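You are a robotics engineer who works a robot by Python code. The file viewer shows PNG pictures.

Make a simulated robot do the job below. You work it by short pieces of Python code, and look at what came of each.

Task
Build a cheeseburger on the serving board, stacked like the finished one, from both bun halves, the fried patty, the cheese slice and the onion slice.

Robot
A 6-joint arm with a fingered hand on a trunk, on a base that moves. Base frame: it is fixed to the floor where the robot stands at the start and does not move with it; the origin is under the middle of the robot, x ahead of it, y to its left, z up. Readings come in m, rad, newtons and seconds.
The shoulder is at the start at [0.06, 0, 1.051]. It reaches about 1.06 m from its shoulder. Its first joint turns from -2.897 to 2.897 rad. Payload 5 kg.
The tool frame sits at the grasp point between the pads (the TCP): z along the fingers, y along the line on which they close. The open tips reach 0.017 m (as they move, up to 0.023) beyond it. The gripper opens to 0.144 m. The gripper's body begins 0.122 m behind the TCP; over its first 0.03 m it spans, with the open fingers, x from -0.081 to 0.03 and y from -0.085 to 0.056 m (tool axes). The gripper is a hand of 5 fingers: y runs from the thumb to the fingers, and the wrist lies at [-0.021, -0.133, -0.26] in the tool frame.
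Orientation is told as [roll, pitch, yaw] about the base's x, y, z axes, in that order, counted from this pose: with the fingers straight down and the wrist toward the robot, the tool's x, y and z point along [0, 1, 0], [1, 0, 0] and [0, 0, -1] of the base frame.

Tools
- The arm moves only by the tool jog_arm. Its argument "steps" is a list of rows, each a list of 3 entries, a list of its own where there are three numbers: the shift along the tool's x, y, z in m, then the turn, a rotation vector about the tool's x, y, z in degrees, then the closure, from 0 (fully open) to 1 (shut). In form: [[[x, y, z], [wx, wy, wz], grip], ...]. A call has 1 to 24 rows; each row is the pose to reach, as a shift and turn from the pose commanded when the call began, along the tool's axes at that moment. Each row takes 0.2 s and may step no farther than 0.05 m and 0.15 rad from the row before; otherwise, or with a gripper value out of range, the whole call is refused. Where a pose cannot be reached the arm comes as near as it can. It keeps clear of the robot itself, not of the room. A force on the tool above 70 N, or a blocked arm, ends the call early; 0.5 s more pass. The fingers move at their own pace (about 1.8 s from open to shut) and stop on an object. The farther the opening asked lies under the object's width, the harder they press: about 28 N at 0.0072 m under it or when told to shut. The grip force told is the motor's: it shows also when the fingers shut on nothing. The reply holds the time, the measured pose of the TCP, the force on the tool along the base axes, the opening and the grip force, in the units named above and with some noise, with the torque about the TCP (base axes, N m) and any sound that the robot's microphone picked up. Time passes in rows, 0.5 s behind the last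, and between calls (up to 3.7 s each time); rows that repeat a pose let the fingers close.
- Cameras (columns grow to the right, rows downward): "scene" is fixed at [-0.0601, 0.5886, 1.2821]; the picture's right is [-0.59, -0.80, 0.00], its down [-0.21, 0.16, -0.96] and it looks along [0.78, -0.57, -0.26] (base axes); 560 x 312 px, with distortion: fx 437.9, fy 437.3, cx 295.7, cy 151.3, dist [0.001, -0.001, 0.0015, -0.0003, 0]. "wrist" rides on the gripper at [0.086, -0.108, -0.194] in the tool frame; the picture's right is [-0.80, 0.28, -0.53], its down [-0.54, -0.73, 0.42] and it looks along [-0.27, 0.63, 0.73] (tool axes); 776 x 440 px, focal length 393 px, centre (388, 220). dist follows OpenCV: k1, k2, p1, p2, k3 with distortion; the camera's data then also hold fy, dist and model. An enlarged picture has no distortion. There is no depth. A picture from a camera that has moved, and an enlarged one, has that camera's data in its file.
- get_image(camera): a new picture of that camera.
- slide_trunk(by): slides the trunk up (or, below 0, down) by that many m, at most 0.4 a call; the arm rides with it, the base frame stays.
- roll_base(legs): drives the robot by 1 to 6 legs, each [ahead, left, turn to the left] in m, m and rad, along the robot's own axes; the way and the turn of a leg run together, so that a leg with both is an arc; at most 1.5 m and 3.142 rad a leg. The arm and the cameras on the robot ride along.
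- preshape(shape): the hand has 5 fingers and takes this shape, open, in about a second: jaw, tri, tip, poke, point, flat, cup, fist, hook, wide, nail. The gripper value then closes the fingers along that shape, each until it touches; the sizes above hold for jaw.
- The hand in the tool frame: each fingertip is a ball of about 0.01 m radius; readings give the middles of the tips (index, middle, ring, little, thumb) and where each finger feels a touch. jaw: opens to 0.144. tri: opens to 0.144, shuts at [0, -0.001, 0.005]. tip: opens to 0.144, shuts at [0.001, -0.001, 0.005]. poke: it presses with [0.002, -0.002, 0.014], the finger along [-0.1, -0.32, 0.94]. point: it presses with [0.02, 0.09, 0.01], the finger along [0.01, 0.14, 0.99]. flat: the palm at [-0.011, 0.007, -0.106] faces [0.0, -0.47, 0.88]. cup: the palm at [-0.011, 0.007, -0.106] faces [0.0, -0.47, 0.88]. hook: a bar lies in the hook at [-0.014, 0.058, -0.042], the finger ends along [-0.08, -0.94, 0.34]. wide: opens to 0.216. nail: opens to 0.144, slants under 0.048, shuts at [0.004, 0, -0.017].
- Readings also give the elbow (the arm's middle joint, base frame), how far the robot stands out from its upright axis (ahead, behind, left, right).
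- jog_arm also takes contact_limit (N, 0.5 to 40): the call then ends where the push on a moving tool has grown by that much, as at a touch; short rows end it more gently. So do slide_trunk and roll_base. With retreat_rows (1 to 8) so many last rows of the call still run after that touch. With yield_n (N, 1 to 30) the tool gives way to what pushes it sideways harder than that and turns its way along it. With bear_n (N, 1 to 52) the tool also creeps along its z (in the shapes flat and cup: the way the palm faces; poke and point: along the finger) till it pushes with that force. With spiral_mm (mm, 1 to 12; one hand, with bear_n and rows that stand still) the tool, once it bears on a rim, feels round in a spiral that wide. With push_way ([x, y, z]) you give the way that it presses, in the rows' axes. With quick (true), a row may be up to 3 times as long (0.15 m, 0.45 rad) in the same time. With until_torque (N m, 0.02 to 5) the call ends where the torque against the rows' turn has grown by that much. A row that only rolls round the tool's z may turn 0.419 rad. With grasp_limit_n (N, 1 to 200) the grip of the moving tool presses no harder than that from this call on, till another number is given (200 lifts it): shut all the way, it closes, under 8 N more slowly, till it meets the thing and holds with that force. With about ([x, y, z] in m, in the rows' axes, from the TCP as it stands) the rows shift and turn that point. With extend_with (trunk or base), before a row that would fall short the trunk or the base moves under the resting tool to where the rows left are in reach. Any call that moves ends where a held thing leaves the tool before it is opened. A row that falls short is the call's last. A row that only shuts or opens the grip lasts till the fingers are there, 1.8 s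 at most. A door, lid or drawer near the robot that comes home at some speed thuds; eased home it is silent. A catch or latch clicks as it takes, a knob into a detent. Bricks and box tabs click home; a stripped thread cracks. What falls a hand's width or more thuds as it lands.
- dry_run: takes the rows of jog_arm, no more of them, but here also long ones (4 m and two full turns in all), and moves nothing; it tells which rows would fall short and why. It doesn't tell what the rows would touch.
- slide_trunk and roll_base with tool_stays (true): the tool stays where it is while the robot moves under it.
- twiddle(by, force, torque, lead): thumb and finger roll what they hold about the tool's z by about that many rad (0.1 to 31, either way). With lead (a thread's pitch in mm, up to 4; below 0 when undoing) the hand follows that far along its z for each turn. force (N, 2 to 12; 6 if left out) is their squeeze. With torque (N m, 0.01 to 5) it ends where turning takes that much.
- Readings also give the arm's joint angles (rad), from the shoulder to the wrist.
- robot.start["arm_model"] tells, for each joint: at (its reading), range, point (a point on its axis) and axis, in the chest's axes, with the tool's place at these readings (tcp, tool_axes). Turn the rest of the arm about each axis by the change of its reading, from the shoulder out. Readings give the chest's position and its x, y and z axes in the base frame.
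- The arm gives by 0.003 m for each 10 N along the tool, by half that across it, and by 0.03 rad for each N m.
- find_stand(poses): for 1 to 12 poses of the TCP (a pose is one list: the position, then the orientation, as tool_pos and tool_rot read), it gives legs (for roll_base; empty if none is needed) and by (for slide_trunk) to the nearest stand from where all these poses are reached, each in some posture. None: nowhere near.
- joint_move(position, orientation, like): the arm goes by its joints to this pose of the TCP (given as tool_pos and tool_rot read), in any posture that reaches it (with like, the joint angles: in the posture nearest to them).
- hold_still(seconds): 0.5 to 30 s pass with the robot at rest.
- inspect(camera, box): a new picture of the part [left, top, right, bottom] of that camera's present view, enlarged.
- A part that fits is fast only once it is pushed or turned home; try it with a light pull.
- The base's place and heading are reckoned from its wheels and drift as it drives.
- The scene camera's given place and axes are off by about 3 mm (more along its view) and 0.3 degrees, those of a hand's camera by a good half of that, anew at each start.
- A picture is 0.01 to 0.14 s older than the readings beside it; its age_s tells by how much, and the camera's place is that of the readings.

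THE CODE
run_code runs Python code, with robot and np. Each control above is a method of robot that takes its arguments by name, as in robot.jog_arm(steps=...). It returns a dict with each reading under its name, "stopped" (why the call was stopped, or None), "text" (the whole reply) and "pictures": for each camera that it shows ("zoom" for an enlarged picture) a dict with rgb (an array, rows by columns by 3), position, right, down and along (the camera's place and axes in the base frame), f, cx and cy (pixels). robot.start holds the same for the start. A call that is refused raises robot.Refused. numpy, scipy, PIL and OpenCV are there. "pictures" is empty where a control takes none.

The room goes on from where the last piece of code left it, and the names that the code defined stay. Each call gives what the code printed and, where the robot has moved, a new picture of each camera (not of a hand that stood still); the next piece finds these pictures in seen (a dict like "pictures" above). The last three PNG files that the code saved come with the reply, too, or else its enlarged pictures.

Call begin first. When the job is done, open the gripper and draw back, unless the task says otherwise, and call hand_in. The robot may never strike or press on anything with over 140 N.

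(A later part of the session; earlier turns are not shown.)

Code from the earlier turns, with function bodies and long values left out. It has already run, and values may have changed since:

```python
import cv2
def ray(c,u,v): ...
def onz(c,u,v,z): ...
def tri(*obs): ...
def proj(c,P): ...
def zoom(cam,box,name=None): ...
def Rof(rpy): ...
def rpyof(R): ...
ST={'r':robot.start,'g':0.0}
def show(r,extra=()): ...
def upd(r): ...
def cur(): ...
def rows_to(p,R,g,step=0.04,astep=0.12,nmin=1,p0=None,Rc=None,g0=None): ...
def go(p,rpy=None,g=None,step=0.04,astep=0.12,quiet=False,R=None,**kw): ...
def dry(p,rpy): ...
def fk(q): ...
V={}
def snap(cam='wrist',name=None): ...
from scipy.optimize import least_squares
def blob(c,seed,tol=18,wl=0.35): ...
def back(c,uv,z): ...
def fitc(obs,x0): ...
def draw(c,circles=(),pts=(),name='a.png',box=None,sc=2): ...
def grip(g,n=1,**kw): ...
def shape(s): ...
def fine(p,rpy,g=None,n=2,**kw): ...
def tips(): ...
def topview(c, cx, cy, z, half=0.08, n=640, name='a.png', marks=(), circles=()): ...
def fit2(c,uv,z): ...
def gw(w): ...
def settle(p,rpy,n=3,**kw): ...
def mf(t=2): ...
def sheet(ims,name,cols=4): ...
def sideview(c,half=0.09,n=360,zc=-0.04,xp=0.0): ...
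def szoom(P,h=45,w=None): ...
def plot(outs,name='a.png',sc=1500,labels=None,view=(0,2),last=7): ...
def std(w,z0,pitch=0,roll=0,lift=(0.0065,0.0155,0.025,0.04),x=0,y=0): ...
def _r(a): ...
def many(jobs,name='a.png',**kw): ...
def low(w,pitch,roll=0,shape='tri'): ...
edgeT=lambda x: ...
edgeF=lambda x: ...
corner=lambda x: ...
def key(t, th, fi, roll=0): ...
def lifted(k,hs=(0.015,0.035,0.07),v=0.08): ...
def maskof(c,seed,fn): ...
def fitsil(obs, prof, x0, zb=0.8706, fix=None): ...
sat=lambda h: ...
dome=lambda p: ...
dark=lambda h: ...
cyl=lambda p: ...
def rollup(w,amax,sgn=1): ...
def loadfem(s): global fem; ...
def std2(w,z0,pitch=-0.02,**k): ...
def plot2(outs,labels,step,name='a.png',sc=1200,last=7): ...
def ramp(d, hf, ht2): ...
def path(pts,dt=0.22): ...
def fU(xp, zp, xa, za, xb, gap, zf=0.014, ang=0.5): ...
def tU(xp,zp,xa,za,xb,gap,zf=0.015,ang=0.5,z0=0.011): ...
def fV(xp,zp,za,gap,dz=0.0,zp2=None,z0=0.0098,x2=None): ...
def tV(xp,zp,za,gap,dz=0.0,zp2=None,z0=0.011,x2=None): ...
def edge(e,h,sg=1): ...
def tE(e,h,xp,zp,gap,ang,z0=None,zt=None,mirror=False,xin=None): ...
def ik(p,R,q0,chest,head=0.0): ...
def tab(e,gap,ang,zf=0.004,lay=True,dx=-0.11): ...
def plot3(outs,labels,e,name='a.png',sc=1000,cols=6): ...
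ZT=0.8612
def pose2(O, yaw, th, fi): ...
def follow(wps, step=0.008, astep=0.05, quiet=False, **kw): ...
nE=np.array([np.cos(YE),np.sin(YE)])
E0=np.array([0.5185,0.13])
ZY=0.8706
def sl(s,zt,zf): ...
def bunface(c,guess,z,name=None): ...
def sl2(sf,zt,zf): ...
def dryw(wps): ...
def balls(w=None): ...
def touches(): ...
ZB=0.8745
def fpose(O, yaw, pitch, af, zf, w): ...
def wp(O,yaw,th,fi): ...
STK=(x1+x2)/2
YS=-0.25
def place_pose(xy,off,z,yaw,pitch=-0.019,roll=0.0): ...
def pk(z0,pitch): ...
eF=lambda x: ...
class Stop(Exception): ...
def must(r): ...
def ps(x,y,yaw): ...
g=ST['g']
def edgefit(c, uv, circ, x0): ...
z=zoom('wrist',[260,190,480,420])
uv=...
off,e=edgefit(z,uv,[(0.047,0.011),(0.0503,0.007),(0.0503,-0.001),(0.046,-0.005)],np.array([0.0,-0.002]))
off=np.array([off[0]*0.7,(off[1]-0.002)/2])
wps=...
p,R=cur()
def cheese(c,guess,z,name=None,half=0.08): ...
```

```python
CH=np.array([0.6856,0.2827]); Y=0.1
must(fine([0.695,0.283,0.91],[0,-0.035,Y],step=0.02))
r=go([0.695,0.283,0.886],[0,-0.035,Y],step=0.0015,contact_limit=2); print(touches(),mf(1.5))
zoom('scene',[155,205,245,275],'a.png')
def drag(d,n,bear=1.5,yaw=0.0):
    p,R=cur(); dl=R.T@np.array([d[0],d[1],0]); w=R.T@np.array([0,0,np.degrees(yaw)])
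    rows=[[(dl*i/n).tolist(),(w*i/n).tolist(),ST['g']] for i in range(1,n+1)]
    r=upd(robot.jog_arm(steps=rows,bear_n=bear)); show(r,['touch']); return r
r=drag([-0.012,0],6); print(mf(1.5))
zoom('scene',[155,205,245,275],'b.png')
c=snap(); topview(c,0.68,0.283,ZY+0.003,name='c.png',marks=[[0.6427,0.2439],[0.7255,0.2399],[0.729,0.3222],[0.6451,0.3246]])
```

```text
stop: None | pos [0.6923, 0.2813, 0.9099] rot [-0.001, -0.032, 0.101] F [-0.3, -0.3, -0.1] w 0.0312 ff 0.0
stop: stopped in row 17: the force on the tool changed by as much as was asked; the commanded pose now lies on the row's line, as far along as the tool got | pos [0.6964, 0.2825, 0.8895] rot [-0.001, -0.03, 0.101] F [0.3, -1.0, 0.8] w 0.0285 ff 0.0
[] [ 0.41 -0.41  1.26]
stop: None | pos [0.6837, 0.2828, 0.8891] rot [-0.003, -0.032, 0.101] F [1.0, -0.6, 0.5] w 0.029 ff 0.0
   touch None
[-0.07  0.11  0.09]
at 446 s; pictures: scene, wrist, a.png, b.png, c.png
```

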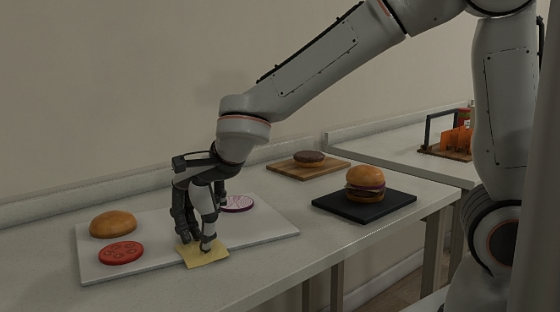

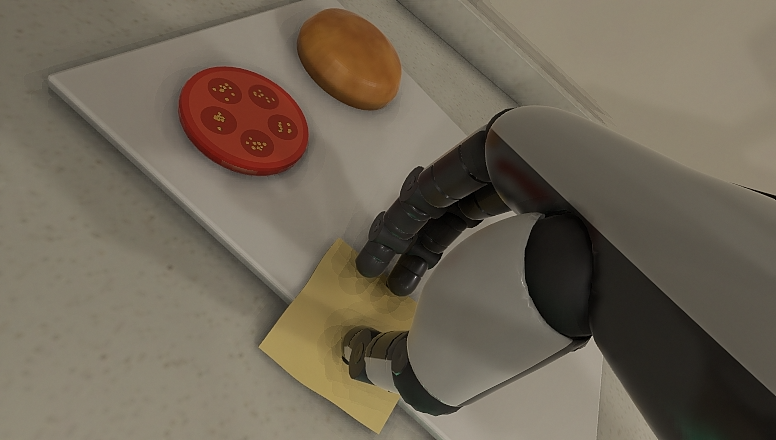

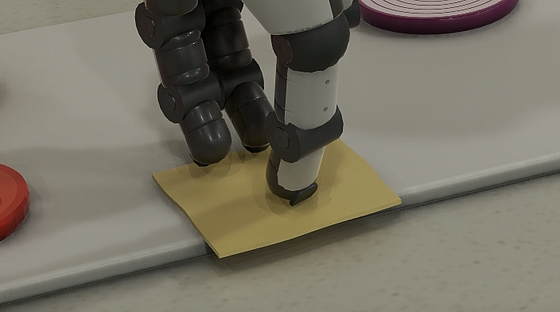

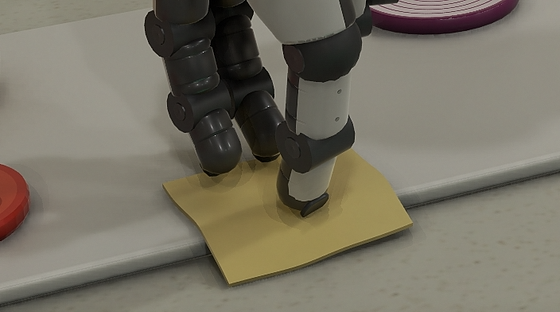

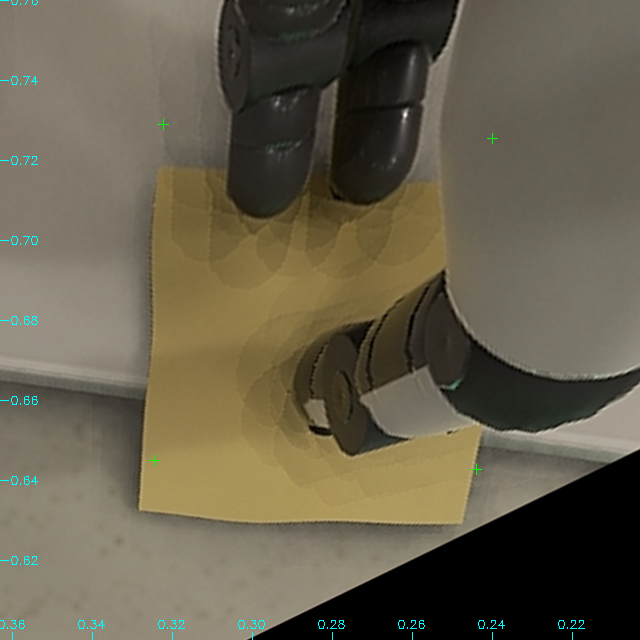

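```python
print(ST['r']['joint angles'],ST['r']['chest position'])
for chest in [np.array([0.18,-0.02,1.0]),np.array([0.18,-0.12,1.0]),np.array([0.1,-0.02,0.92]),np.array([0.18,-0.12,0.92])]:
    print(chest)
    for p,rpy in [([0.52,0.265,0.88],[0,0,0.126]),([0.505,0.265,0.86],[0,-0.7,0.126]),([0.46,0.26,0.86],[0,-0.7,0.126]),([0.6,0.25,1.0],[0,-0.7,0.3]),([0.96,-0.225,0.93],[0,-0.7,-0.2]),([1.02,-0.235,1.0],[0,-0.7,-0.2])]:
        q,e=ik(p,Rof(rpy),[-0.8,-0.1,0,2.2,-1.5,0.8,1.5],chest); print('  ',p,q,round(e,4))
p,R=cur()
dryw([(np.array([0.62,0.27,0.93]),Rof([0,-0.035,0.126]),0.8),(np.array([0.52,0.265,0.88]),Rof([0,-0.035,0.126]),0.8),(np.array([0.52,0.265,0.95]),Rof([0,-0.7,0.126]),0.8),(np.array([0.46,0.26,0.86]),Rof([0,-0.7,0.126]),0.8),(np.array([0.505,0.265,0.86]),Rof([0,-0.7,0.126]),0.8)])
```

```text
[-0.714, 0.037, 0.0, 2.162, -0.988, 0.592, 1.117] [0.1787, -0.0187, 1.0025]
[ 0.18 -0.02  1.  ]
   [0.52, 0.265, 0.88] [-1.0231 -0.2952  0.      2.4951 -1.0435  0.7981  1.2857] 0.0
   [0.505, 0.265, 0.86] [-1.5899  0.2136  0.      2.5656 -1.9812  1.6384  2.2378] 0.0472
   [0.46, 0.26, 0.86] [-1.7668  0.2221  0.      2.5656 -1.8601  1.7274  2.2198] 0.0473
   [0.6, 0.25, 1.0] [-1.0376 -0.4467  0.      2.5656 -1.9216  0.8891  1.7727] 0.049
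   [0.96, -0.225, 0.93] [ 0.2186  0.3555  0.      1.9233 -2.8623  0.4761  2.6401] 0.0649
   [1.02, -0.235, 1.0] [ 0.247   0.4081  0.      1.6867 -2.8623  0.2869  2.7094] 0.0466
[ 0.18 -0.12  1.  ]
   [0.52, 0.265, 0.88] [-1.1613 -0.0355  0.      2.2497 -1.0823  0.8851  1.3888] 0.0
   [0.505, 0.265, 0.86] [-1.5699  0.2573  0.      2.467  -2.0554  1.5654  2.2515] 0.0
   [0.46, 0.26, 0.86] [-1.7075  0.2538  0.      2.4727 -1.9599  1.6375  2.2266] 0.0
   [0.6, 0.25, 1.0] [-1.1874 -0.2338  0.      2.522  -2.1618  1.0693  2.0241] 0.0
   [0.96, -0.225, 0.93] [ 0.0755  0.3187  0.      2.0264 -2.8623  0.6145  2.6315] 0.0359
   [1.02, -0.235, 1.0] [ 0.1195  0.3561  0.      1.8009 -2.8623  0.4112  2.6935] 0.0191
[ 0.1  -0.02  0.92]
   [0.52, 0.265, 0.88] [-0.8195 -0.2583  0.      2.2501 -0.8393  0.8432  0.8553] 0.0
   [0.505, 0.265, 0.86] [-1.2608 -0.1249  0.      2.5656 -2.0599  1.3509  2.0036] 0.0352
   [0.46, 0.26, 0.86] [-1.434  -0.1336  0.      2.5656 -1.9611  1.5125  1.9189] 0.0456
   [0.6, 0.25, 1.0] [-0.7323 -0.4988  0.      2.5021 -2.0963  0.5298  1.9692] 0.0
   [0.96, -0.225, 0.93] [ 0.2353  0.4402  0.      1.624  -2.8623  0.2623  2.7242] 0.0393
   [1.02, -0.235, 1.0] [ 0.2991  0.5457  0.      1.3387 -0.8021 -0.1502  0.8511] 0.0
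[ 0.18 -0.12  0.92]
   [0.52, 0.265, 0.88] [-1.1612 -0.1408  0.      2.1422 -1.0004  1.0664  1.1322] 0.0
   [0.505, 0.265, 0.86] [-1.5698  0.0225  0.      2.458  -1.9924  1.5682  1.9983] 0.0
   [0.46, 0.26, 0.86] [-1.7075  0.0176  0.      2.4636 -1.9309  1.6778  1.962 ] 0.0
   [0.6, 0.25, 1.0] [-1.1873 -0.3735  0.      2.4137 -1.9444  1.0082  1.7294] 0.0
   [0.96, -0.225, 0.93] [ 0.1089  0.1897  0.      1.9979 -2.8623  0.4476  2.6815] 0.0207
   [1.02, -0.235, 1.0] [ 0.1466  0.2648  0.      1.736  -2.8623  0.2405  2.7597] 0.0059
would fall short: row 3, 4, 5 (row 3: joint 3 at its end (1 is at the shoulder); short by 0.056 m and 0.559 rad; the last pose is in reach with the trunk moved by -0.25 m; with extend_with the robot looks for a place from which the rows are in reach)
at 446 s; pictures: scene, wrist
```

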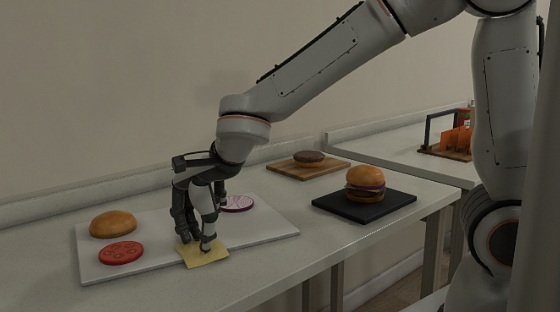

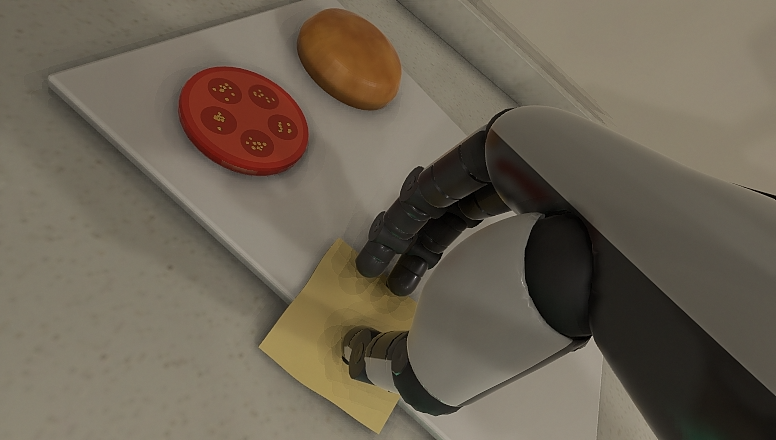

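```python
p,R=cur(); r=must(follow([(p+[0,0,0.05],R,ST['g'])],step=0.01))
r=go([0.72,0.30,0.99],[0,0,0.45])
r=upd(robot.roll_base(legs=[[0,-0.12,0]])); r=upd(robot.slide_trunk(by=-0.05,tool_stays=True)); show(r,['robot x, y, heading','chest position'])
r=fine([0.66,0.21,0.97],[0,0,0.5]); V['c2']=snap()
CH,cor,_=cheese(V['c2'],[0.675,0.283],ZY+0.003,'a.png'); print(CH,cor)
zoom('scene',[165,228,245,280],'b.png')
```

```text
stop: None | pos [0.6845, 0.2825, 0.9391] rot [-0.001, -0.032, 0.1] F [-0.6, 0.0, -0.1] w 0.0309 ff 0.0
stop: None | pos [0.7189, 0.3, 0.9884] rot [-0.005, 0.007, 0.454] F [0.5, 0.0, 0.3] w 0.0309 ff 0.1
stop: None | pos [0.7202, 0.1812, 0.9901] rot [-0.003, 0.002, 0.452] F [-0.9, -0.4, 0.0] w 0.0309 ff 0.1
   robot x, y, heading [0.1763, -0.1414, -0.002]
   chest position [0.1771, -0.1382, 0.953]
stop: None | pos [0.6601, 0.2112, 0.9693] rot [0.003, 0.01, 0.505] F [-0.3, 0.3, 0.0] w 0.0308 ff 0.1
[0.6725 0.2838] [[0.6289 0.2464]
 [0.7121 0.241 ]
 [0.7169 0.3235]
 [0.6322 0.3246]]
at 452 s; pictures: scene, wrist, a.png, b.png
```

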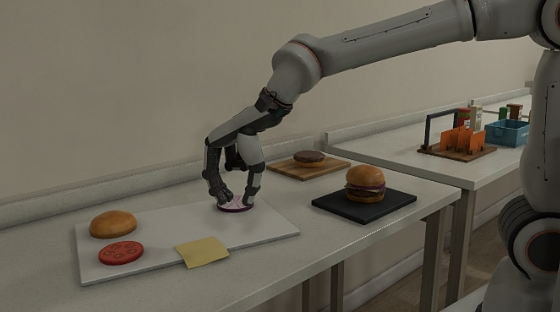

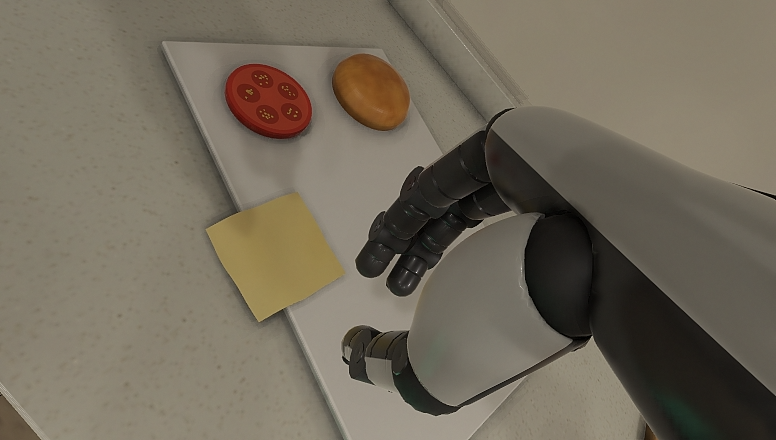

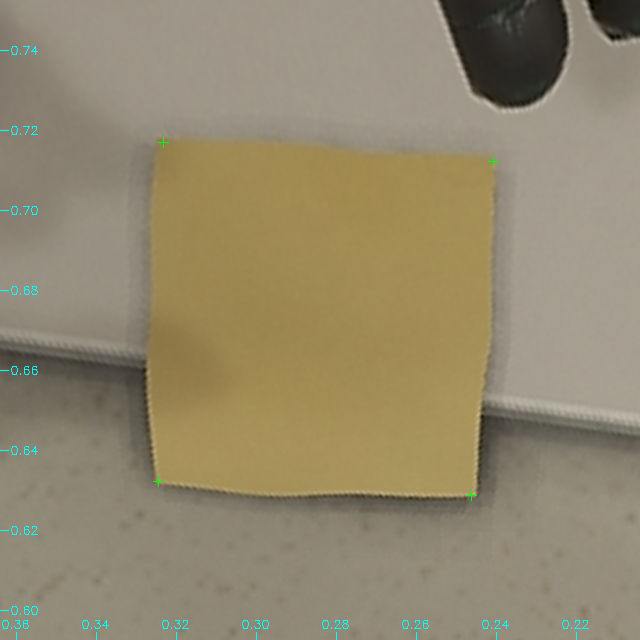

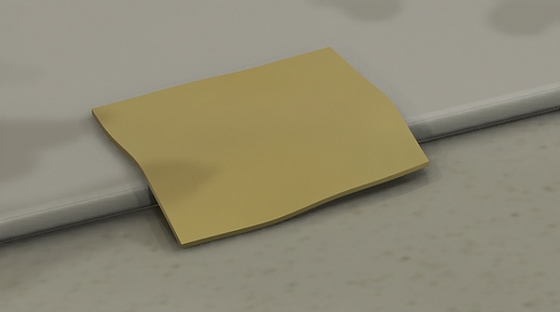

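```python
PD=0.08; WD=0.03
def press_at(xy,yaw,zs):
    p,R,g=fpose(xy,yaw,PD,0.0,zs+0.035,WD); must(fine(p,[0,PD,yaw],g=g,step=0.02))
    r=follow([fpose(xy,yaw,PD,0.0,zs+0.017,WD)],step=0.005,quiet=True)
    r=follow([fpose(xy,yaw,PD,0.0,zs+0.005,WD)],step=0.001,contact_limit=1.8); print('ball z over surface',balls()[1][2]-zs,mf(1))
def lift(h=0.03):
    p,R=cur(); return must(follow([(p+[0,0,h],R,ST['g'])],step=0.01,quiet=True))
press_at([0.701,0.282],0.0,ZY+0.003)
r=drag([-0.027,-0.002],10,bear=1.5)
zoom('scene',[160,215,255,285],'b.png')
lift(0.04)
r=fine([0.63,0.20,0.97],[0,0,0.5]); c=snap()
CH,cor,_=cheese(c,[0.65,0.283],ZY-0.003,'a.png'); print(CH,cor)
zoom('scene',[165,228,255,290],'c.png')
```

```text
stop: None | pos [0.6799, 0.2817, 0.9169] rot [-0.001, 0.08, -0.002] F [0.4, 0.5, 0.4] w 0.0308 ff 0.1
stop: stopped in row 12: the force on the tool changed by as much as was asked; the commanded pose now lies on the row's line, as far along as the tool got | pos [0.6792, 0.2841, 0.8908] rot [0.005, 0.079, 0.008] F [0.8, -1.2, -0.4] w 0.0309 ff 0.0
ball z over surface 0.00782945657872225 [-0.26 -0.1   0.81]
stop: None | pos [0.6518, 0.2823, 0.8905] rot [0.005, 0.079, 0.008] F [0.3, 0.4, -0.1] w 0.0303 ff 0.1
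   touch None
stop: None | pos [0.6315, 0.2004, 0.9698] rot [-0.007, 0.003, 0.498] F [-0.4, -0.4, -0.6] w 0.0307 ff 0.0
[0.6588 0.2817] [[0.6139 0.3195]
 [0.6175 0.2386]
 [0.7041 0.2424]
 [0.6998 0.3263]]
at 467 s; pictures: scene, wrist, b.png, a.png, c.png
```

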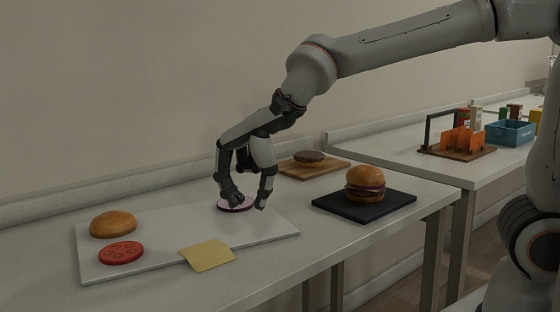

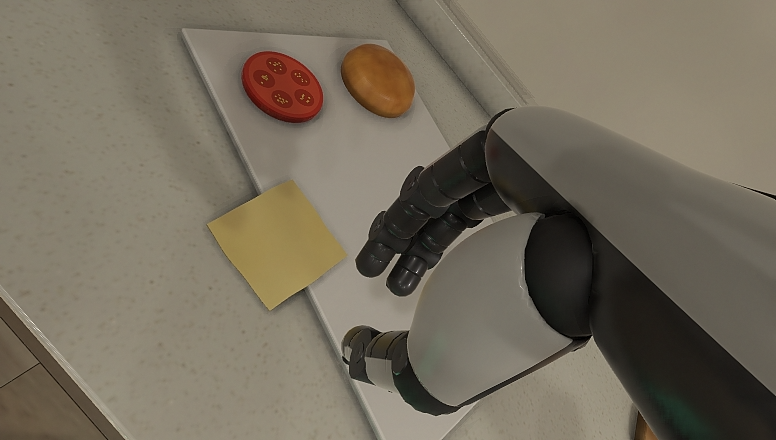

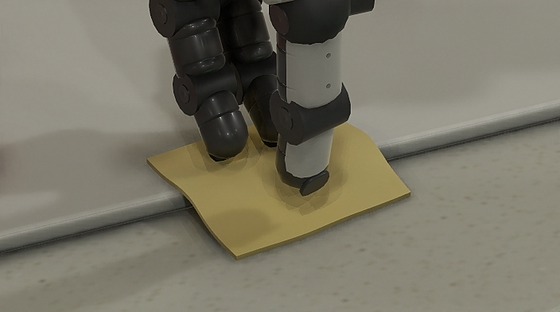

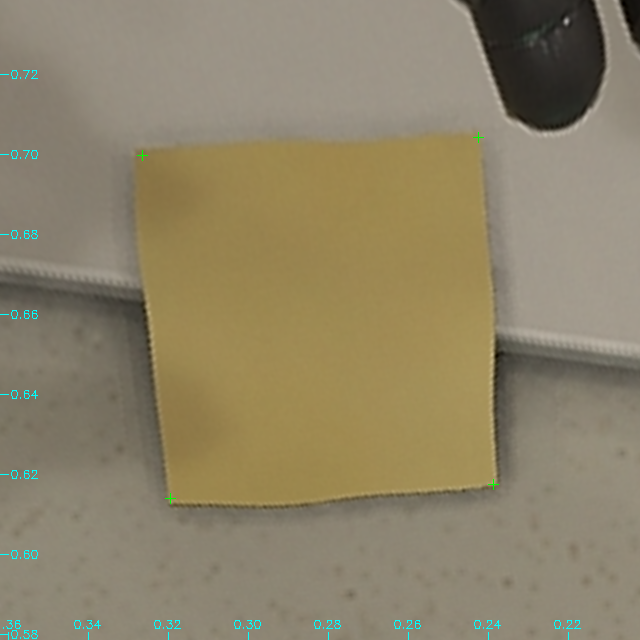

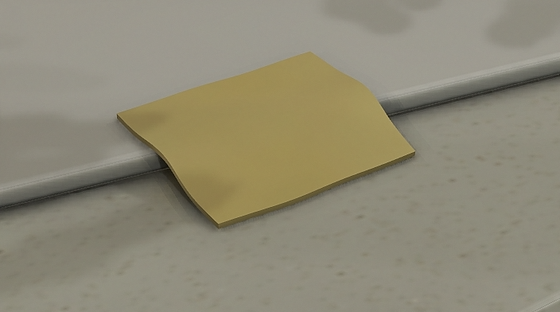

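```python
press_at([0.628,0.279],0.05,ZT+0.003)
r=drag(-0.048*nE,12,bear=2.5,yaw=0.03)
zoom('scene',[165,215,275,300],'b.png')
r=drag(-0.048*nE,12,bear=2.5,yaw=0.03)
lift(0.04)
r=fine([0.56,0.20,0.97],[0,0,0.6]); c=snap()
CH,cor,_=cheese(c,[0.57,0.27],ZT+0.003,'a.png',half=0.09); print(CH,cor,(cor-E0)@nE)
zoom('scene',[185,238,295,312],'c.png')
```

```text
stop: None | pos [0.6041, 0.2784, 0.9086] rot [0.001, 0.079, 0.047] F [-0.1, -0.6, -0.5] w 0.0307 ff 0.0
stop: stopped in row 12: the force on the tool changed by as much as was asked; the commanded pose now lies on the row's line, as far along as the tool got | pos [0.6051, 0.2785, 0.8809] rot [-0.001, 0.078, 0.05] F [0.3, -0.6, 0.8] w 0.0307 ff 0.1
ball z over surface 0.007352704804387322 [ 0.42 -0.45  1.1 ]
stop: None | pos [0.5586, 0.2726, 0.881] rot [0.0, 0.08, 0.074] F [1.3, 0.5, 1.8] w 0.0303 ff 0.1
   touch None
stop: None | pos [0.5102, 0.2668, 0.8794] rot [0.004, 0.081, 0.108] F [0.7, -0.3, 1.1] w 0.0304 ff 0.1
   touch None
stop: None | pos [0.5603, 0.2019, 0.97] rot [0.002, 0.0, 0.595] F [-0.5, -0.6, -0.8] w 0.0313 ff 0.0
[0.5719 0.2809] [[0.5184 0.3034]
 [0.5485 0.2288]
 [0.6243 0.2572]
 [0.5962 0.3343]] [0.0217 0.0422 0.1209 0.1028]
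at 483 s; pictures: scene, wrist, b.png, a.png, c.png
```

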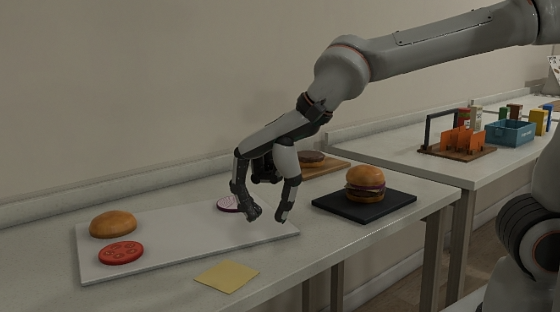

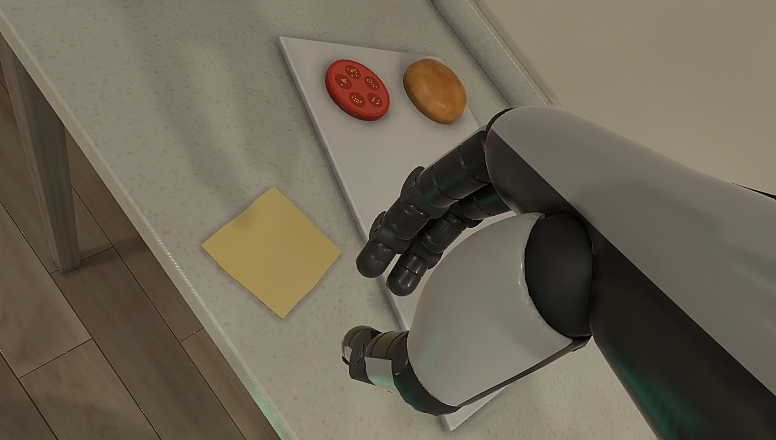

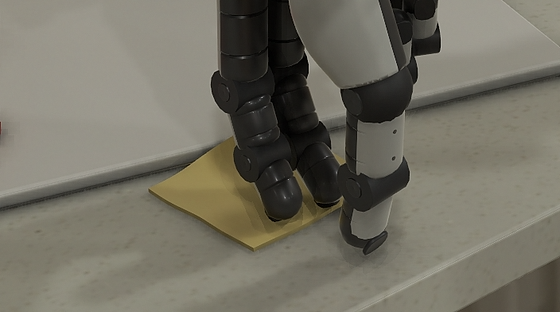

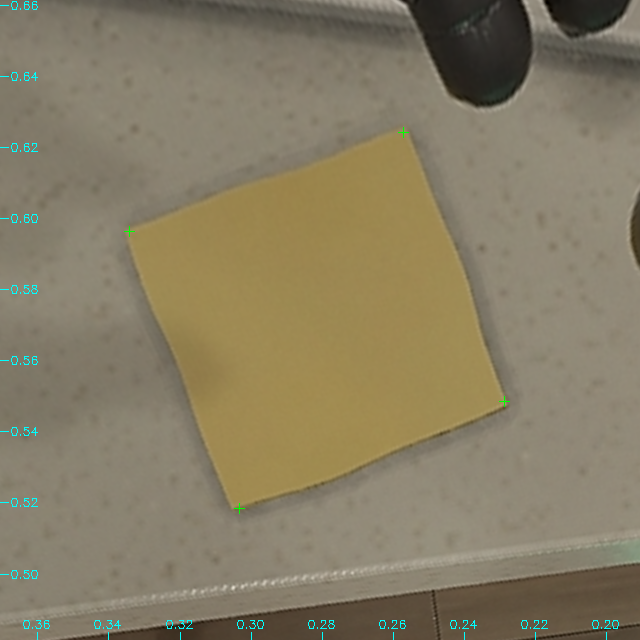

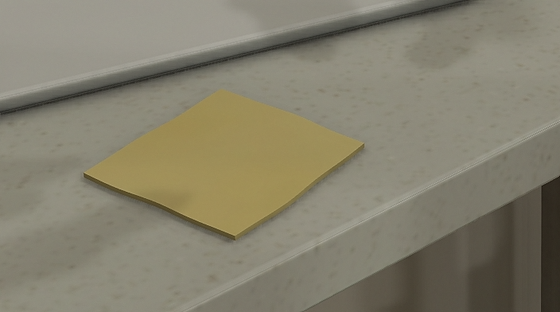

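```python
def press_at(xy,yaw,zs,roll=0.025):
    R=Rof([roll,PD,yaw]); fb=R@np.array([0,WD/2+0.009,0.0075])
    P=lambda h:(np.array([xy[0],xy[1],zs+h])-fb,R,gw(WD))
    must(fine(P(0.035)[0],[roll,PD,yaw],g=gw(WD),step=0.02))
    r=follow([P(0.015)],step=0.005,quiet=True)
    r=follow([P(0.004)],step=0.001,contact_limit=1.8,quiet=True); print('ball z over surface',balls()[1][2]-zs,mf(1))
def dragf(d,n,bear=2.5,yaw=0.0):
    p,R=cur(); dl=R.T@np.array([d[0],d[1],0]); w=R.T@np.array([0,0,np.degrees(yaw)])
    rows=[[[0,0,0],[0,0,0],ST['g']]]*2+[[(dl*i/n).tolist(),(w*i/n).tolist(),ST['g']] for i in range(1,n+1)]
    r=upd(robot.jog_arm(steps=rows,bear_n=bear,about=[0,WD/2+0.007,0.015])); show(r,['touch']); return r
press_at(CH+0.005*nE,0.36,ZT+0.003)
r=dragf(-0.035*nE,12,yaw=-0.23)
lift(0.04)
r=fine([0.55,0.20,0.97],[0,0,0.7]); c=snap()
CH,cor,_=cheese(c,CH-0.03*nE,ZT+0.003,'a.png',half=0.08); print(CH,cor,(cor-E0)@nE)
```

```text
stop: None | pos [0.5536, 0.2735, 0.9082] rot [0.025, 0.08, 0.356] F [0.6, -0.8, 0.1] w 0.0313 ff 0.0
stop: stopped in row 11: the force on the tool changed by as much as was asked; the commanded pose now lies on the row's line, as far along as the tool got | pos [0.5543, 0.2741, 0.8805] rot [0.026, 0.079, 0.365] F [0.5, -0.8, 0.4] w 0.0312 ff 0.1
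ball z over surface 0.006931890072601088 [0.33 0.04 0.38]
stop: None | pos [0.5191, 0.2728, 0.88] rot [0.027, 0.071, 0.137] F [1.8, 0.2, 5.0] w 0.0308 ff 0.0
   touch None
stop: None | pos [0.5488, 0.2017, 0.9683] rot [-0.001, -0.003, 0.699] F [0.5, 0.0, -0.6] w 0.0304 ff 0.0
[0.5419 0.2762] [[0.4974 0.3134]
 [0.5039 0.2322]
 [0.5864 0.2386]
 [0.58   0.3205]] [ 0.0021 -0.0016  0.081   0.0849]
at 497 s; pictures: scene, wrist, a.png
```

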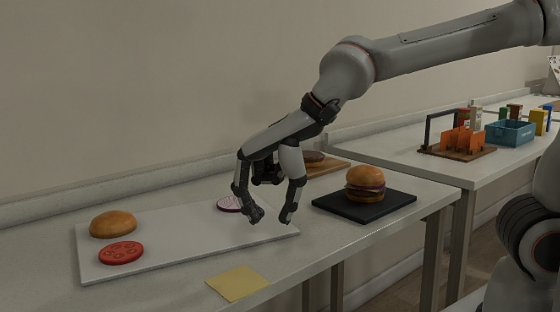

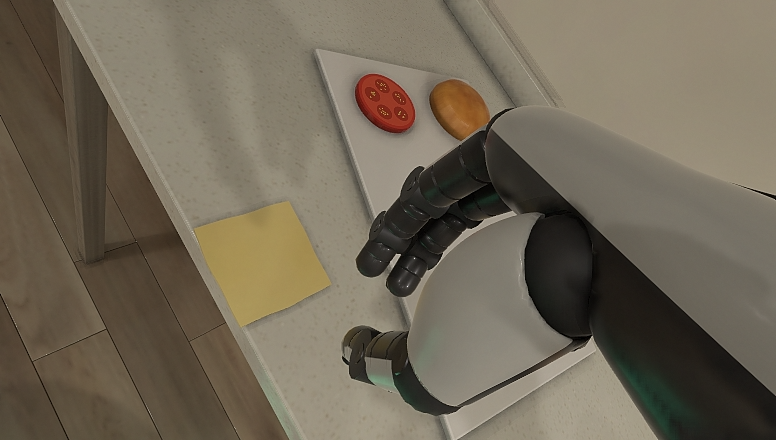

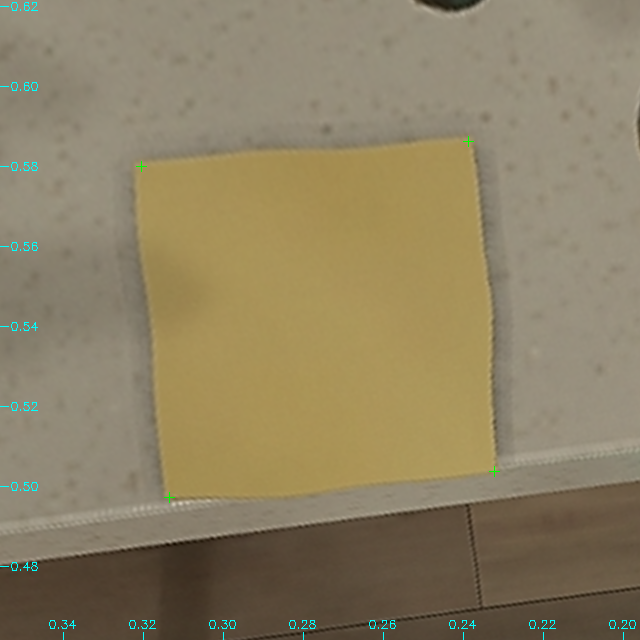

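```python
press_at(CH+0.012*nE,0.1,ZT+0.003)
r=dragf(-0.0245*nE,8,yaw=0.03,bear=2)
lift(0.04)
r=fine([0.54,0.20,0.97],[0,0,0.7]); c=snap(); V['c3']=c
CH,cor,_=cheese(c,CH-0.01*nE,ZT+0.003,'a.png',half=0.08); print(CH,cor,(cor-E0)@nE)
zoom('scene',[200,258,285,312],'b.png')
ims=[]
for s in ['tri','tip']:
    shape(s); print(s); grip(gw(0.016),grasp_limit_n=10)
    for w in [0.008,0.004,0.0]:
        r=grip(gw(w),grasp_limit_n=2); a=(r['gripper_width'],r['finger_force']); r=upd(robot.hold_still(seconds=1))
        print(w,a,r['gripper_width'],r['finger_force'],np.array(r['fingertips'])[[0,1,4]].ravel(),r.get('touch'))
        ims.append(zoom('wrist',[330,250,440,370])['rgb'][::2,180:600:2])
    grip(gw(0.04),grasp_limit_n=10)
sheet(ims,'c.png',6)
```

```text
stop: None | pos [0.5312, 0.2759, 0.9079] rot [0.024, 0.081, 0.098] F [-0.4, 0.3, 0.4] w 0.0304 ff 0.1
stop: stopped in row 10: the force on the tool changed by as much as was asked; the commanded pose now lies on the row's line, as far along as the tool got | pos [0.5306, 0.275, 0.88] rot [0.027, 0.081, 0.099] F [0.4, 0.4, -0.1] w 0.0307 ff 0.1
ball z over surface 0.006385439988901953 [ 0.03 -0.26  0.18]
stop: None | pos [0.5082, 0.2712, 0.8802] rot [0.025, 0.077, 0.137] F [0.0, 0.1, 1.2] w 0.0306 ff 0.1
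   touch None
stop: None | pos [0.5405, 0.2021, 0.9711] rot [0.0, 0.0, 0.697] F [-0.3, 0.1, -0.2] w 0.0308 ff 0.1
[0.5199 0.2731] [[0.4779 0.313 ]
 [0.4789 0.2312]
 [0.5616 0.2327]
 [0.5613 0.3153]] [-0.0173 -0.0266  0.0557  0.0657]
tri
0.008 (0.0108, 0.0) 0.0107 0.0 [ 0.0118  0.0149  0.0048 -0.0115  0.015   0.0041 -0.0007 -0.0145  0.0037] None
0.004 (0.0051, 0.0) 0.0059 0.0 [ 0.0115  0.0117  0.0059 -0.0123  0.0114  0.0051  0.0003 -0.0138  0.0039] None
0.0 (0.0, 1.7) 0.0 2.3 [ 0.0117  0.0064  0.0052 -0.0113  0.0062  0.0057  0.0004 -0.0089  0.0038] None
tip
0.008 (0.0081, 0.1) 0.0096 0.1 [ 0.0016  0.0137  0.0064 -0.0124 -0.0057 -0.0663 -0.0004 -0.0156  0.004 ] None
0.004 (0.0051, 0.0) 0.0016 0.0 [ 0.0029  0.0117  0.0061 -0.0121 -0.0054 -0.0671 -0.0005 -0.0129  0.0047] None
0.0 (0.0002, 1.9) 0.0002 2.1 [ 0.0025  0.0083  0.0066 -0.0124 -0.0052 -0.0712 -0.0002 -0.009   0.0046] None
at 532 s; pictures: scene, wrist, a.png, b.png, c.png
```

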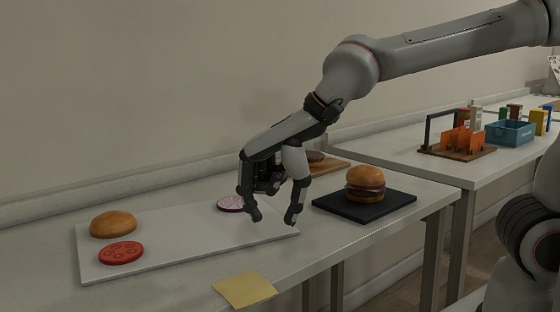

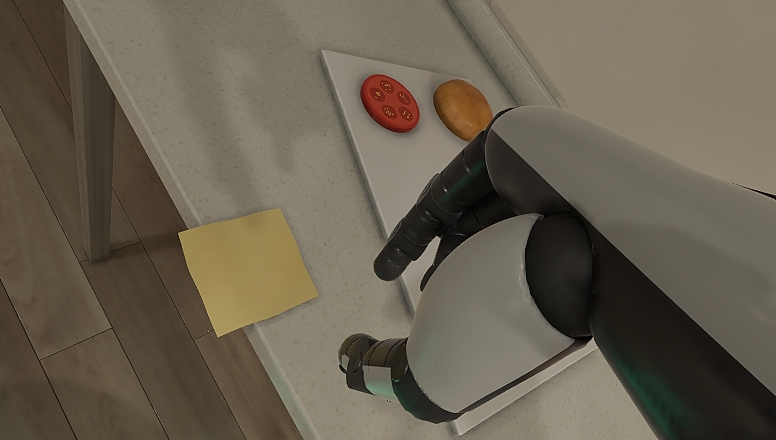

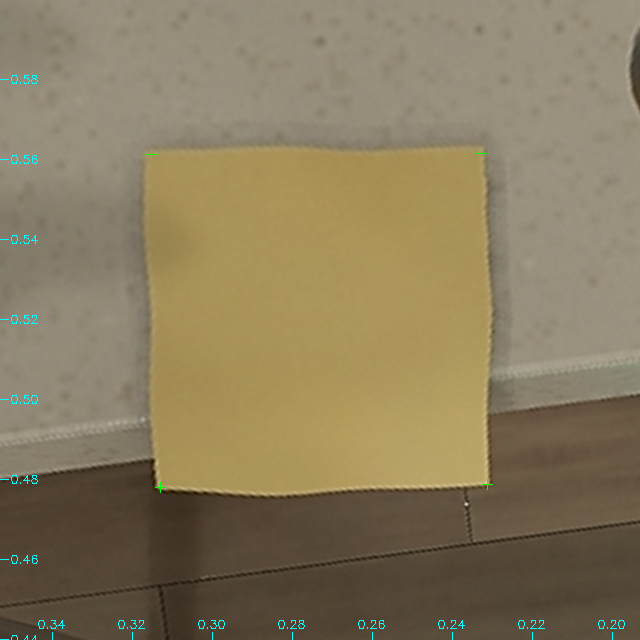

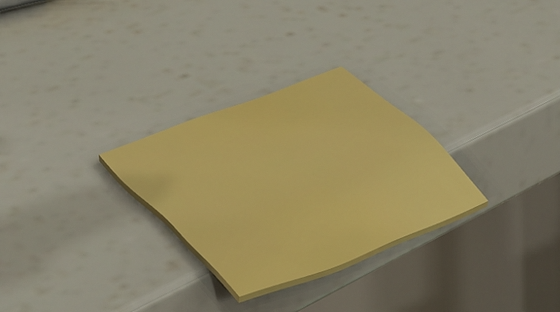

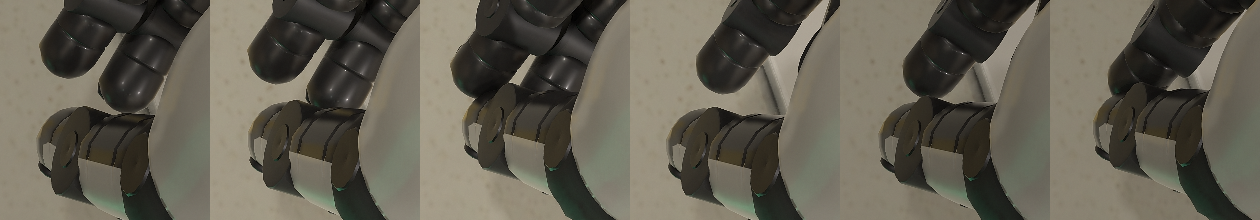

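```python
def tpose(O,yaw,pitch,at,zt,w):
    R=Rof([0,pitch,yaw]); f=np.array([O[0]+at*np.cos(yaw),O[1]+at*np.sin(yaw),zt])
    return (f-R@np.array([0,-w/2-0.0105,0.0045]),R,gw(w))
O=np.array([0.5005,0.2725]); YC=0.06; PC=-0.62
wps=[tpose(O,YC,PC,-0.05,ZT+0.07,0.06)]
if dryw(wps+[tpose(O,YC,PC,-0.05,ZT-0.025,0.06),tpose(O,YC,PC,-0.01,ZT-0.025,0.06),tpose(O,YC,PC,-0.01,ZT,0.0),tpose(O,YC,PC,0.05,ZT+0.12,0.0)]):
    r=must(follow(wps,step=0.02,astep=0.08)); print(r['joint angles'],r['stands out'])
    c=snap(); print(cheese(c,CH,ZT+0.003,'b.png')[:2])
    r=must(follow([tpose(O,YC,PC,-0.05,ZT-0.0,0.06)],step=0.008,contact_limit=4))
    r=must(follow([tpose(O,YC,PC,-0.05,ZT-0.024,0.06)],step=0.004,contact_limit=3)); print(balls(),tips()[[0,4]])
    zoom('scene',[190,215,330,312],'a.png')
```

```text
every row is in reach
stop: None | pos [0.4812, 0.2708, 0.9575] rot [-0.002, -0.618, 0.064] F [0.4, -0.6, 0.0] w 0.0582 ff 0.1
[-1.606, -0.052, 0.0, 2.267, -1.829, 1.634, 1.698] [0.352, 0.319, 0.501, 0.319]
(array([0.5189, 0.2776]), array([[0.476 , 0.3153],
       [0.4771, 0.2358],
       [0.5615, 0.2433],
       [0.5611, 0.3162]]))
stop: None | pos [0.4821, 0.2716, 0.8883] rot [-0.004, -0.62, 0.057] F [0.4, 0.7, -0.3] w 0.0582 ff 0.0
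stop: None | pos [0.4795, 0.2705, 0.8643] rot [-0.004, -0.621, 0.065] F [-0.3, -0.5, 0.1] w 0.0582 ff 0.0
(array([0.4492, 0.2685, 0.8371]), array([0.5155, 0.2728, 0.8809])) [[0.5156 0.2726 0.8824]
 [0.4487 0.2683 0.837 ]]
at 541 s; pictures: scene, wrist, b.png, a.png
```

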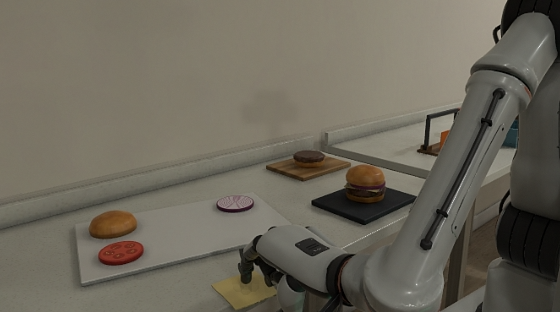

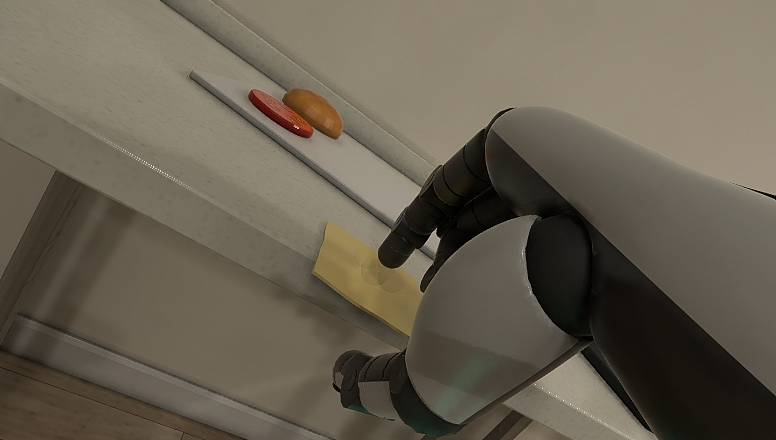

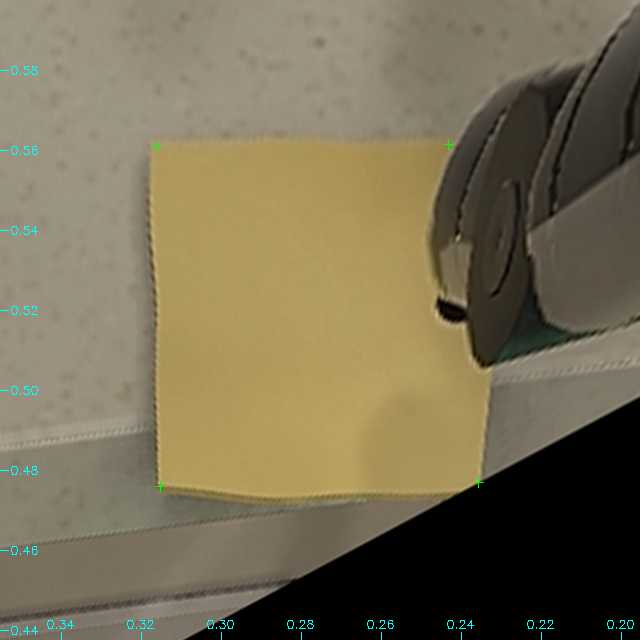

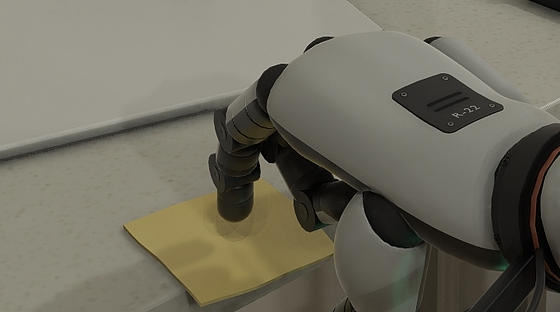

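```python
r=must(follow([tpose(O,YC,PC,-0.022,ZT-0.024,0.06),tpose(O,YC,PC,-0.018,ZT-0.019,0.054)],step=0.005,contact_limit=4))
r=follow([tpose(O,YC,PC,-0.004,ZT-0.019,0.054)],step=0.001,contact_limit=2.5)
th,fi=balls(); u=np.array([np.cos(YC),np.sin(YC)]); print(touches(),(th[:2]-O)@u,th[2]-ZT,fi[2]-ZT)
AT=(th[:2]-O)@u-0.0035
r=follow([tpose(O,YC,PC,AT,ZT-0.018,0.054)]); print(AT)
zoom('wrist',[270,190,470,420],'a.png')
```

```text
stop: None | pos [0.5113, 0.2732, 0.8687] rot [0.008, -0.617, 0.056] F [-0.7, 0.1, 0.0] w 0.055 ff 0.0
stop: stopped in row 13: the force on the tool changed by as much as was asked; the commanded pose now lies on the row's line, as far along as the tool got | pos [0.5207, 0.2734, 0.8669] rot [0.002, -0.624, 0.064] F [-2.9, 0.6, 1.4] w 0.0553 ff 0.1
[(4, array([ 0.0013, -0.0307,  0.0098]), array([0.5015, 0.2735, 0.841 ]))] -0.007585956157770523 -0.019862683499249578 0.02064770021589002
stop: None | pos [0.5166, 0.2741, 0.8685] rot [-0.009, -0.616, 0.059] F [-0.1, 0.8, 0.2] w 0.0535 ff 0.1
-0.011085956157770523
at 547 s; pictures: scene, wrist, a.png
```

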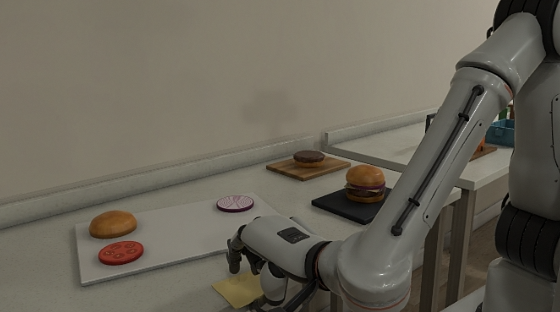

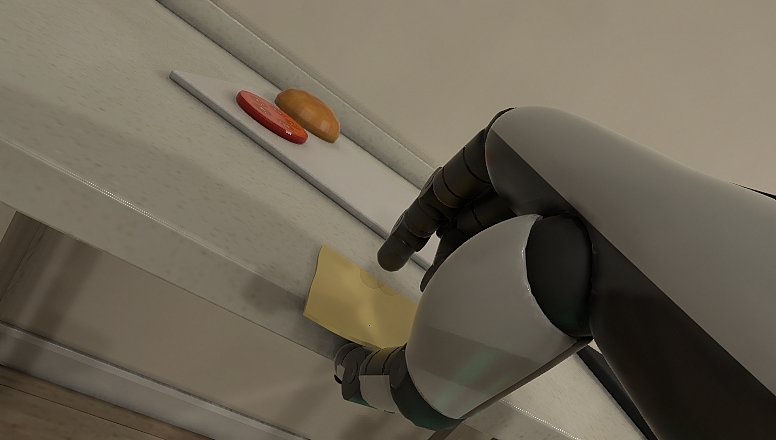

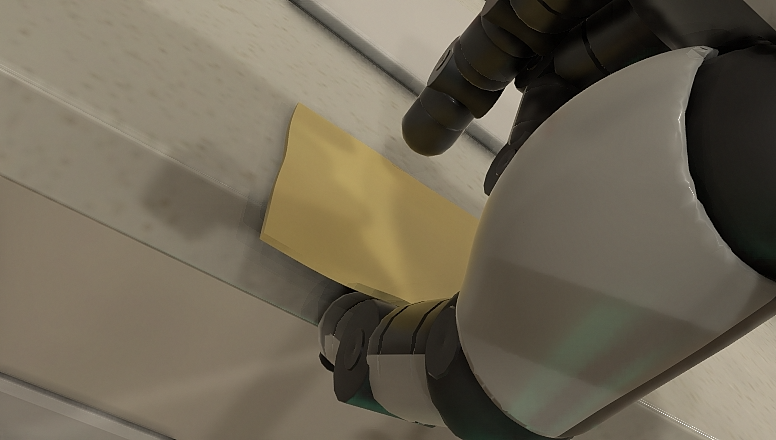

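```python
def tz(w,pitch,zi):
    R=Rof([0,pitch,0]); return zi-(R@np.array([0,w+0.0195,0.003]))[2]
ws=np.arange(0.050,0.0099,-0.004); wps=[]
for i,w in enumerate(ws):
    f=i/(len(ws)-1); pc=PC-0.08*f; zi=0.020-0.003*f
    wps.append(tpose(O,YC,pc,-0.012,ZT+tz(w,pc,zi),w))
if dryw(wps):
    r=must(follow(wps,step=0.01,grasp_limit_n=8)); th,fi=balls(); print(touches(),(th[:2]-O)@u,th[2]-ZT,fi[2]-ZT)
    zoom('wrist',[270,190,470,420],'a.png')
    r=grip(1.0,grasp_limit_n=2); show(r,['fingertips','touch'])
    r=upd(robot.hold_still(seconds=0.7)); show(r,['fingertips','touch'])
    zoom('wrist',[270,190,470,420],'b.png'); zoom('scene',[195,245,300,312],'c.png')
```

```text
every row is in reach
stop: None | pos [0.4974, 0.2716, 0.8741] rot [0.009, -0.703, 0.055] F [-0.8, -0.2, -0.2] w 0.0139 ff 4.8
[] -0.012063945737059972 -0.0005538327167030621 0.016229566375478344
stop: None | pos [0.4969, 0.2717, 0.8745] rot [0.009, -0.703, 0.055] F [-1.3, 0.7, 1.0] w 0.0 ff 1.9
   fingertips [[0.0021, 0.0085, 0.0069], [-0.0117, -0.0045, -0.0668], [-0.0357, -0.0102, -0.0789], [-0.0519, -0.0119, -0.0887], [0.0, -0.0127, 0.0059]]
   touch [None, None, None, None, [0.0, -0.0065, 0.0132]]
stop: None | pos [0.4972, 0.2716, 0.8743] rot [0.009, -0.703, 0.055] F [-0.9, -0.5, 0.8] w 0.0 ff 1.9
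   fingertips [[0.0019, 0.0082, 0.007], [-0.0114, -0.0051, -0.0724], [-0.0345, -0.0099, -0.0838], [-0.0524, -0.0107, -0.0918], [-0.0002, -0.0134, 0.005]]
   touch [None, None, None, None, [-0.0008, -0.0071, 0.0139]]
at 551 s; pictures: scene, wrist, a.png, b.png, c.png
```

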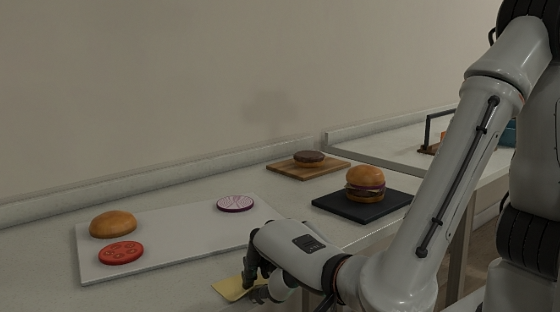

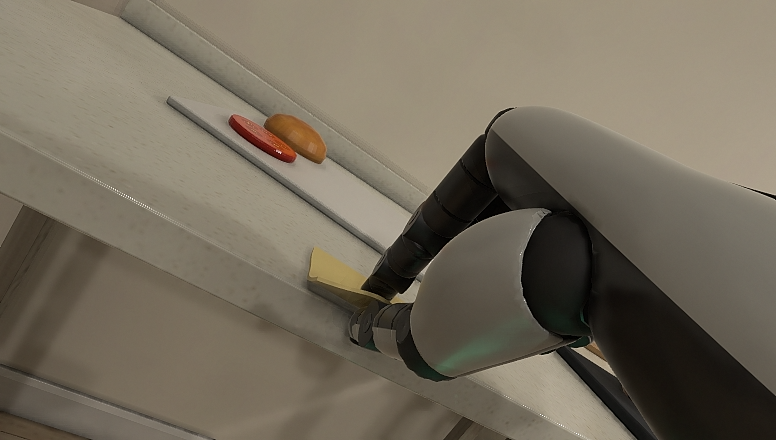

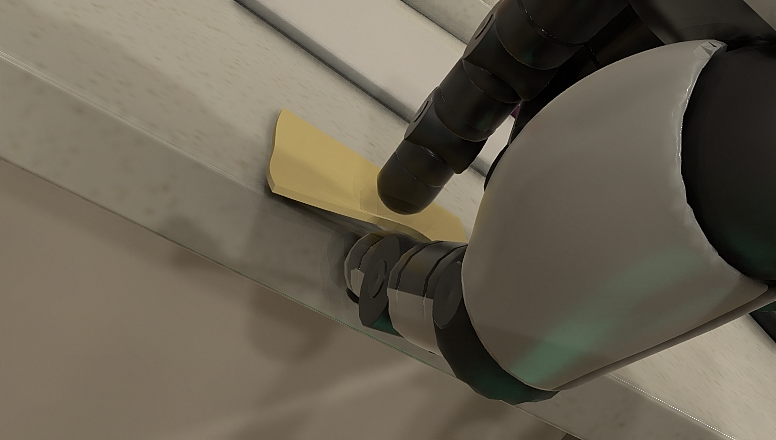

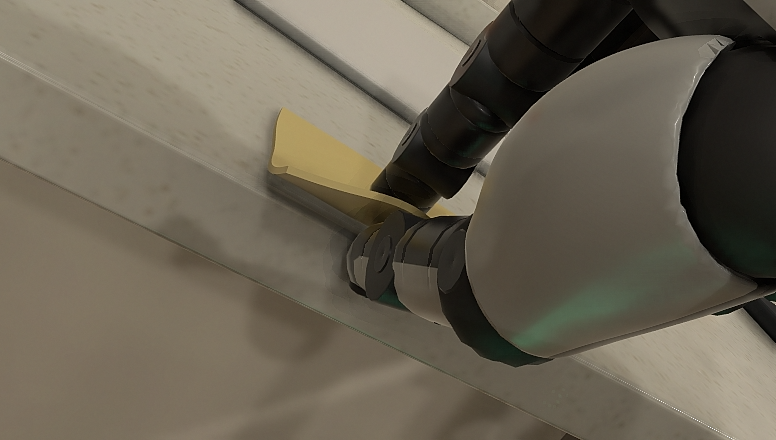

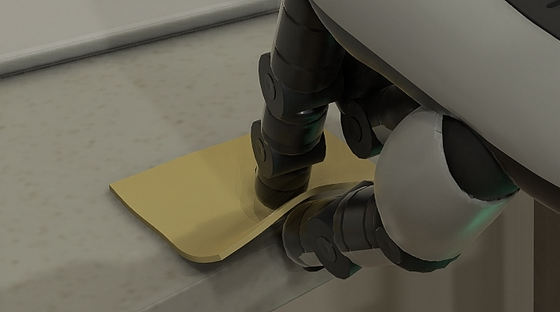

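```python
p,R=cur(); g=1.0; u3=np.r_[u,0]; Z=np.array([0,0,1.])
wps=[(p+0.004*Z-0.002*u3,R,g),(p+0.02*Z,R,g),(p+0.045*Z+0.016*u3,R,g)]
r=must(follow(wps,step=0.004))
zoom('scene',[185,215,300,312],'a.png')
r=must(follow([(p+0.075*Z+0.04*u3,R,g),(p+0.10*Z+0.065*u3,Rof([0,-0.62,0.05]),g)],step=0.005)); print(r['fingertips'],r['joint angles'])
zoom('scene',[175,185,290,290],'b.png'); zoom('wrist',[250,220,470,440],'c.png')
```

```text
stop: None | pos [0.5141, 0.2726, 0.92] rot [0.009, -0.7, 0.059] F [0.7, -0.2, -0.4] w 0.0 ff 1.8
stop: None | pos [0.5628, 0.2771, 0.975] rot [0.0, -0.622, 0.05] F [-0.4, 0.7, -0.6] w 0.0 ff 1.9
[[0.0019, 0.0082, 0.007], [-0.0121, -0.0056, -0.0725], [-0.0345, -0.0099, -0.0838], [-0.0524, -0.0107, -0.0918], [-0.0002, -0.0134, 0.005]] [-1.398, -0.037, 0.0, 2.204, -1.848, 1.45, 1.693]
at 558 s; pictures: scene, wrist, a.png, b.png, c.png
```

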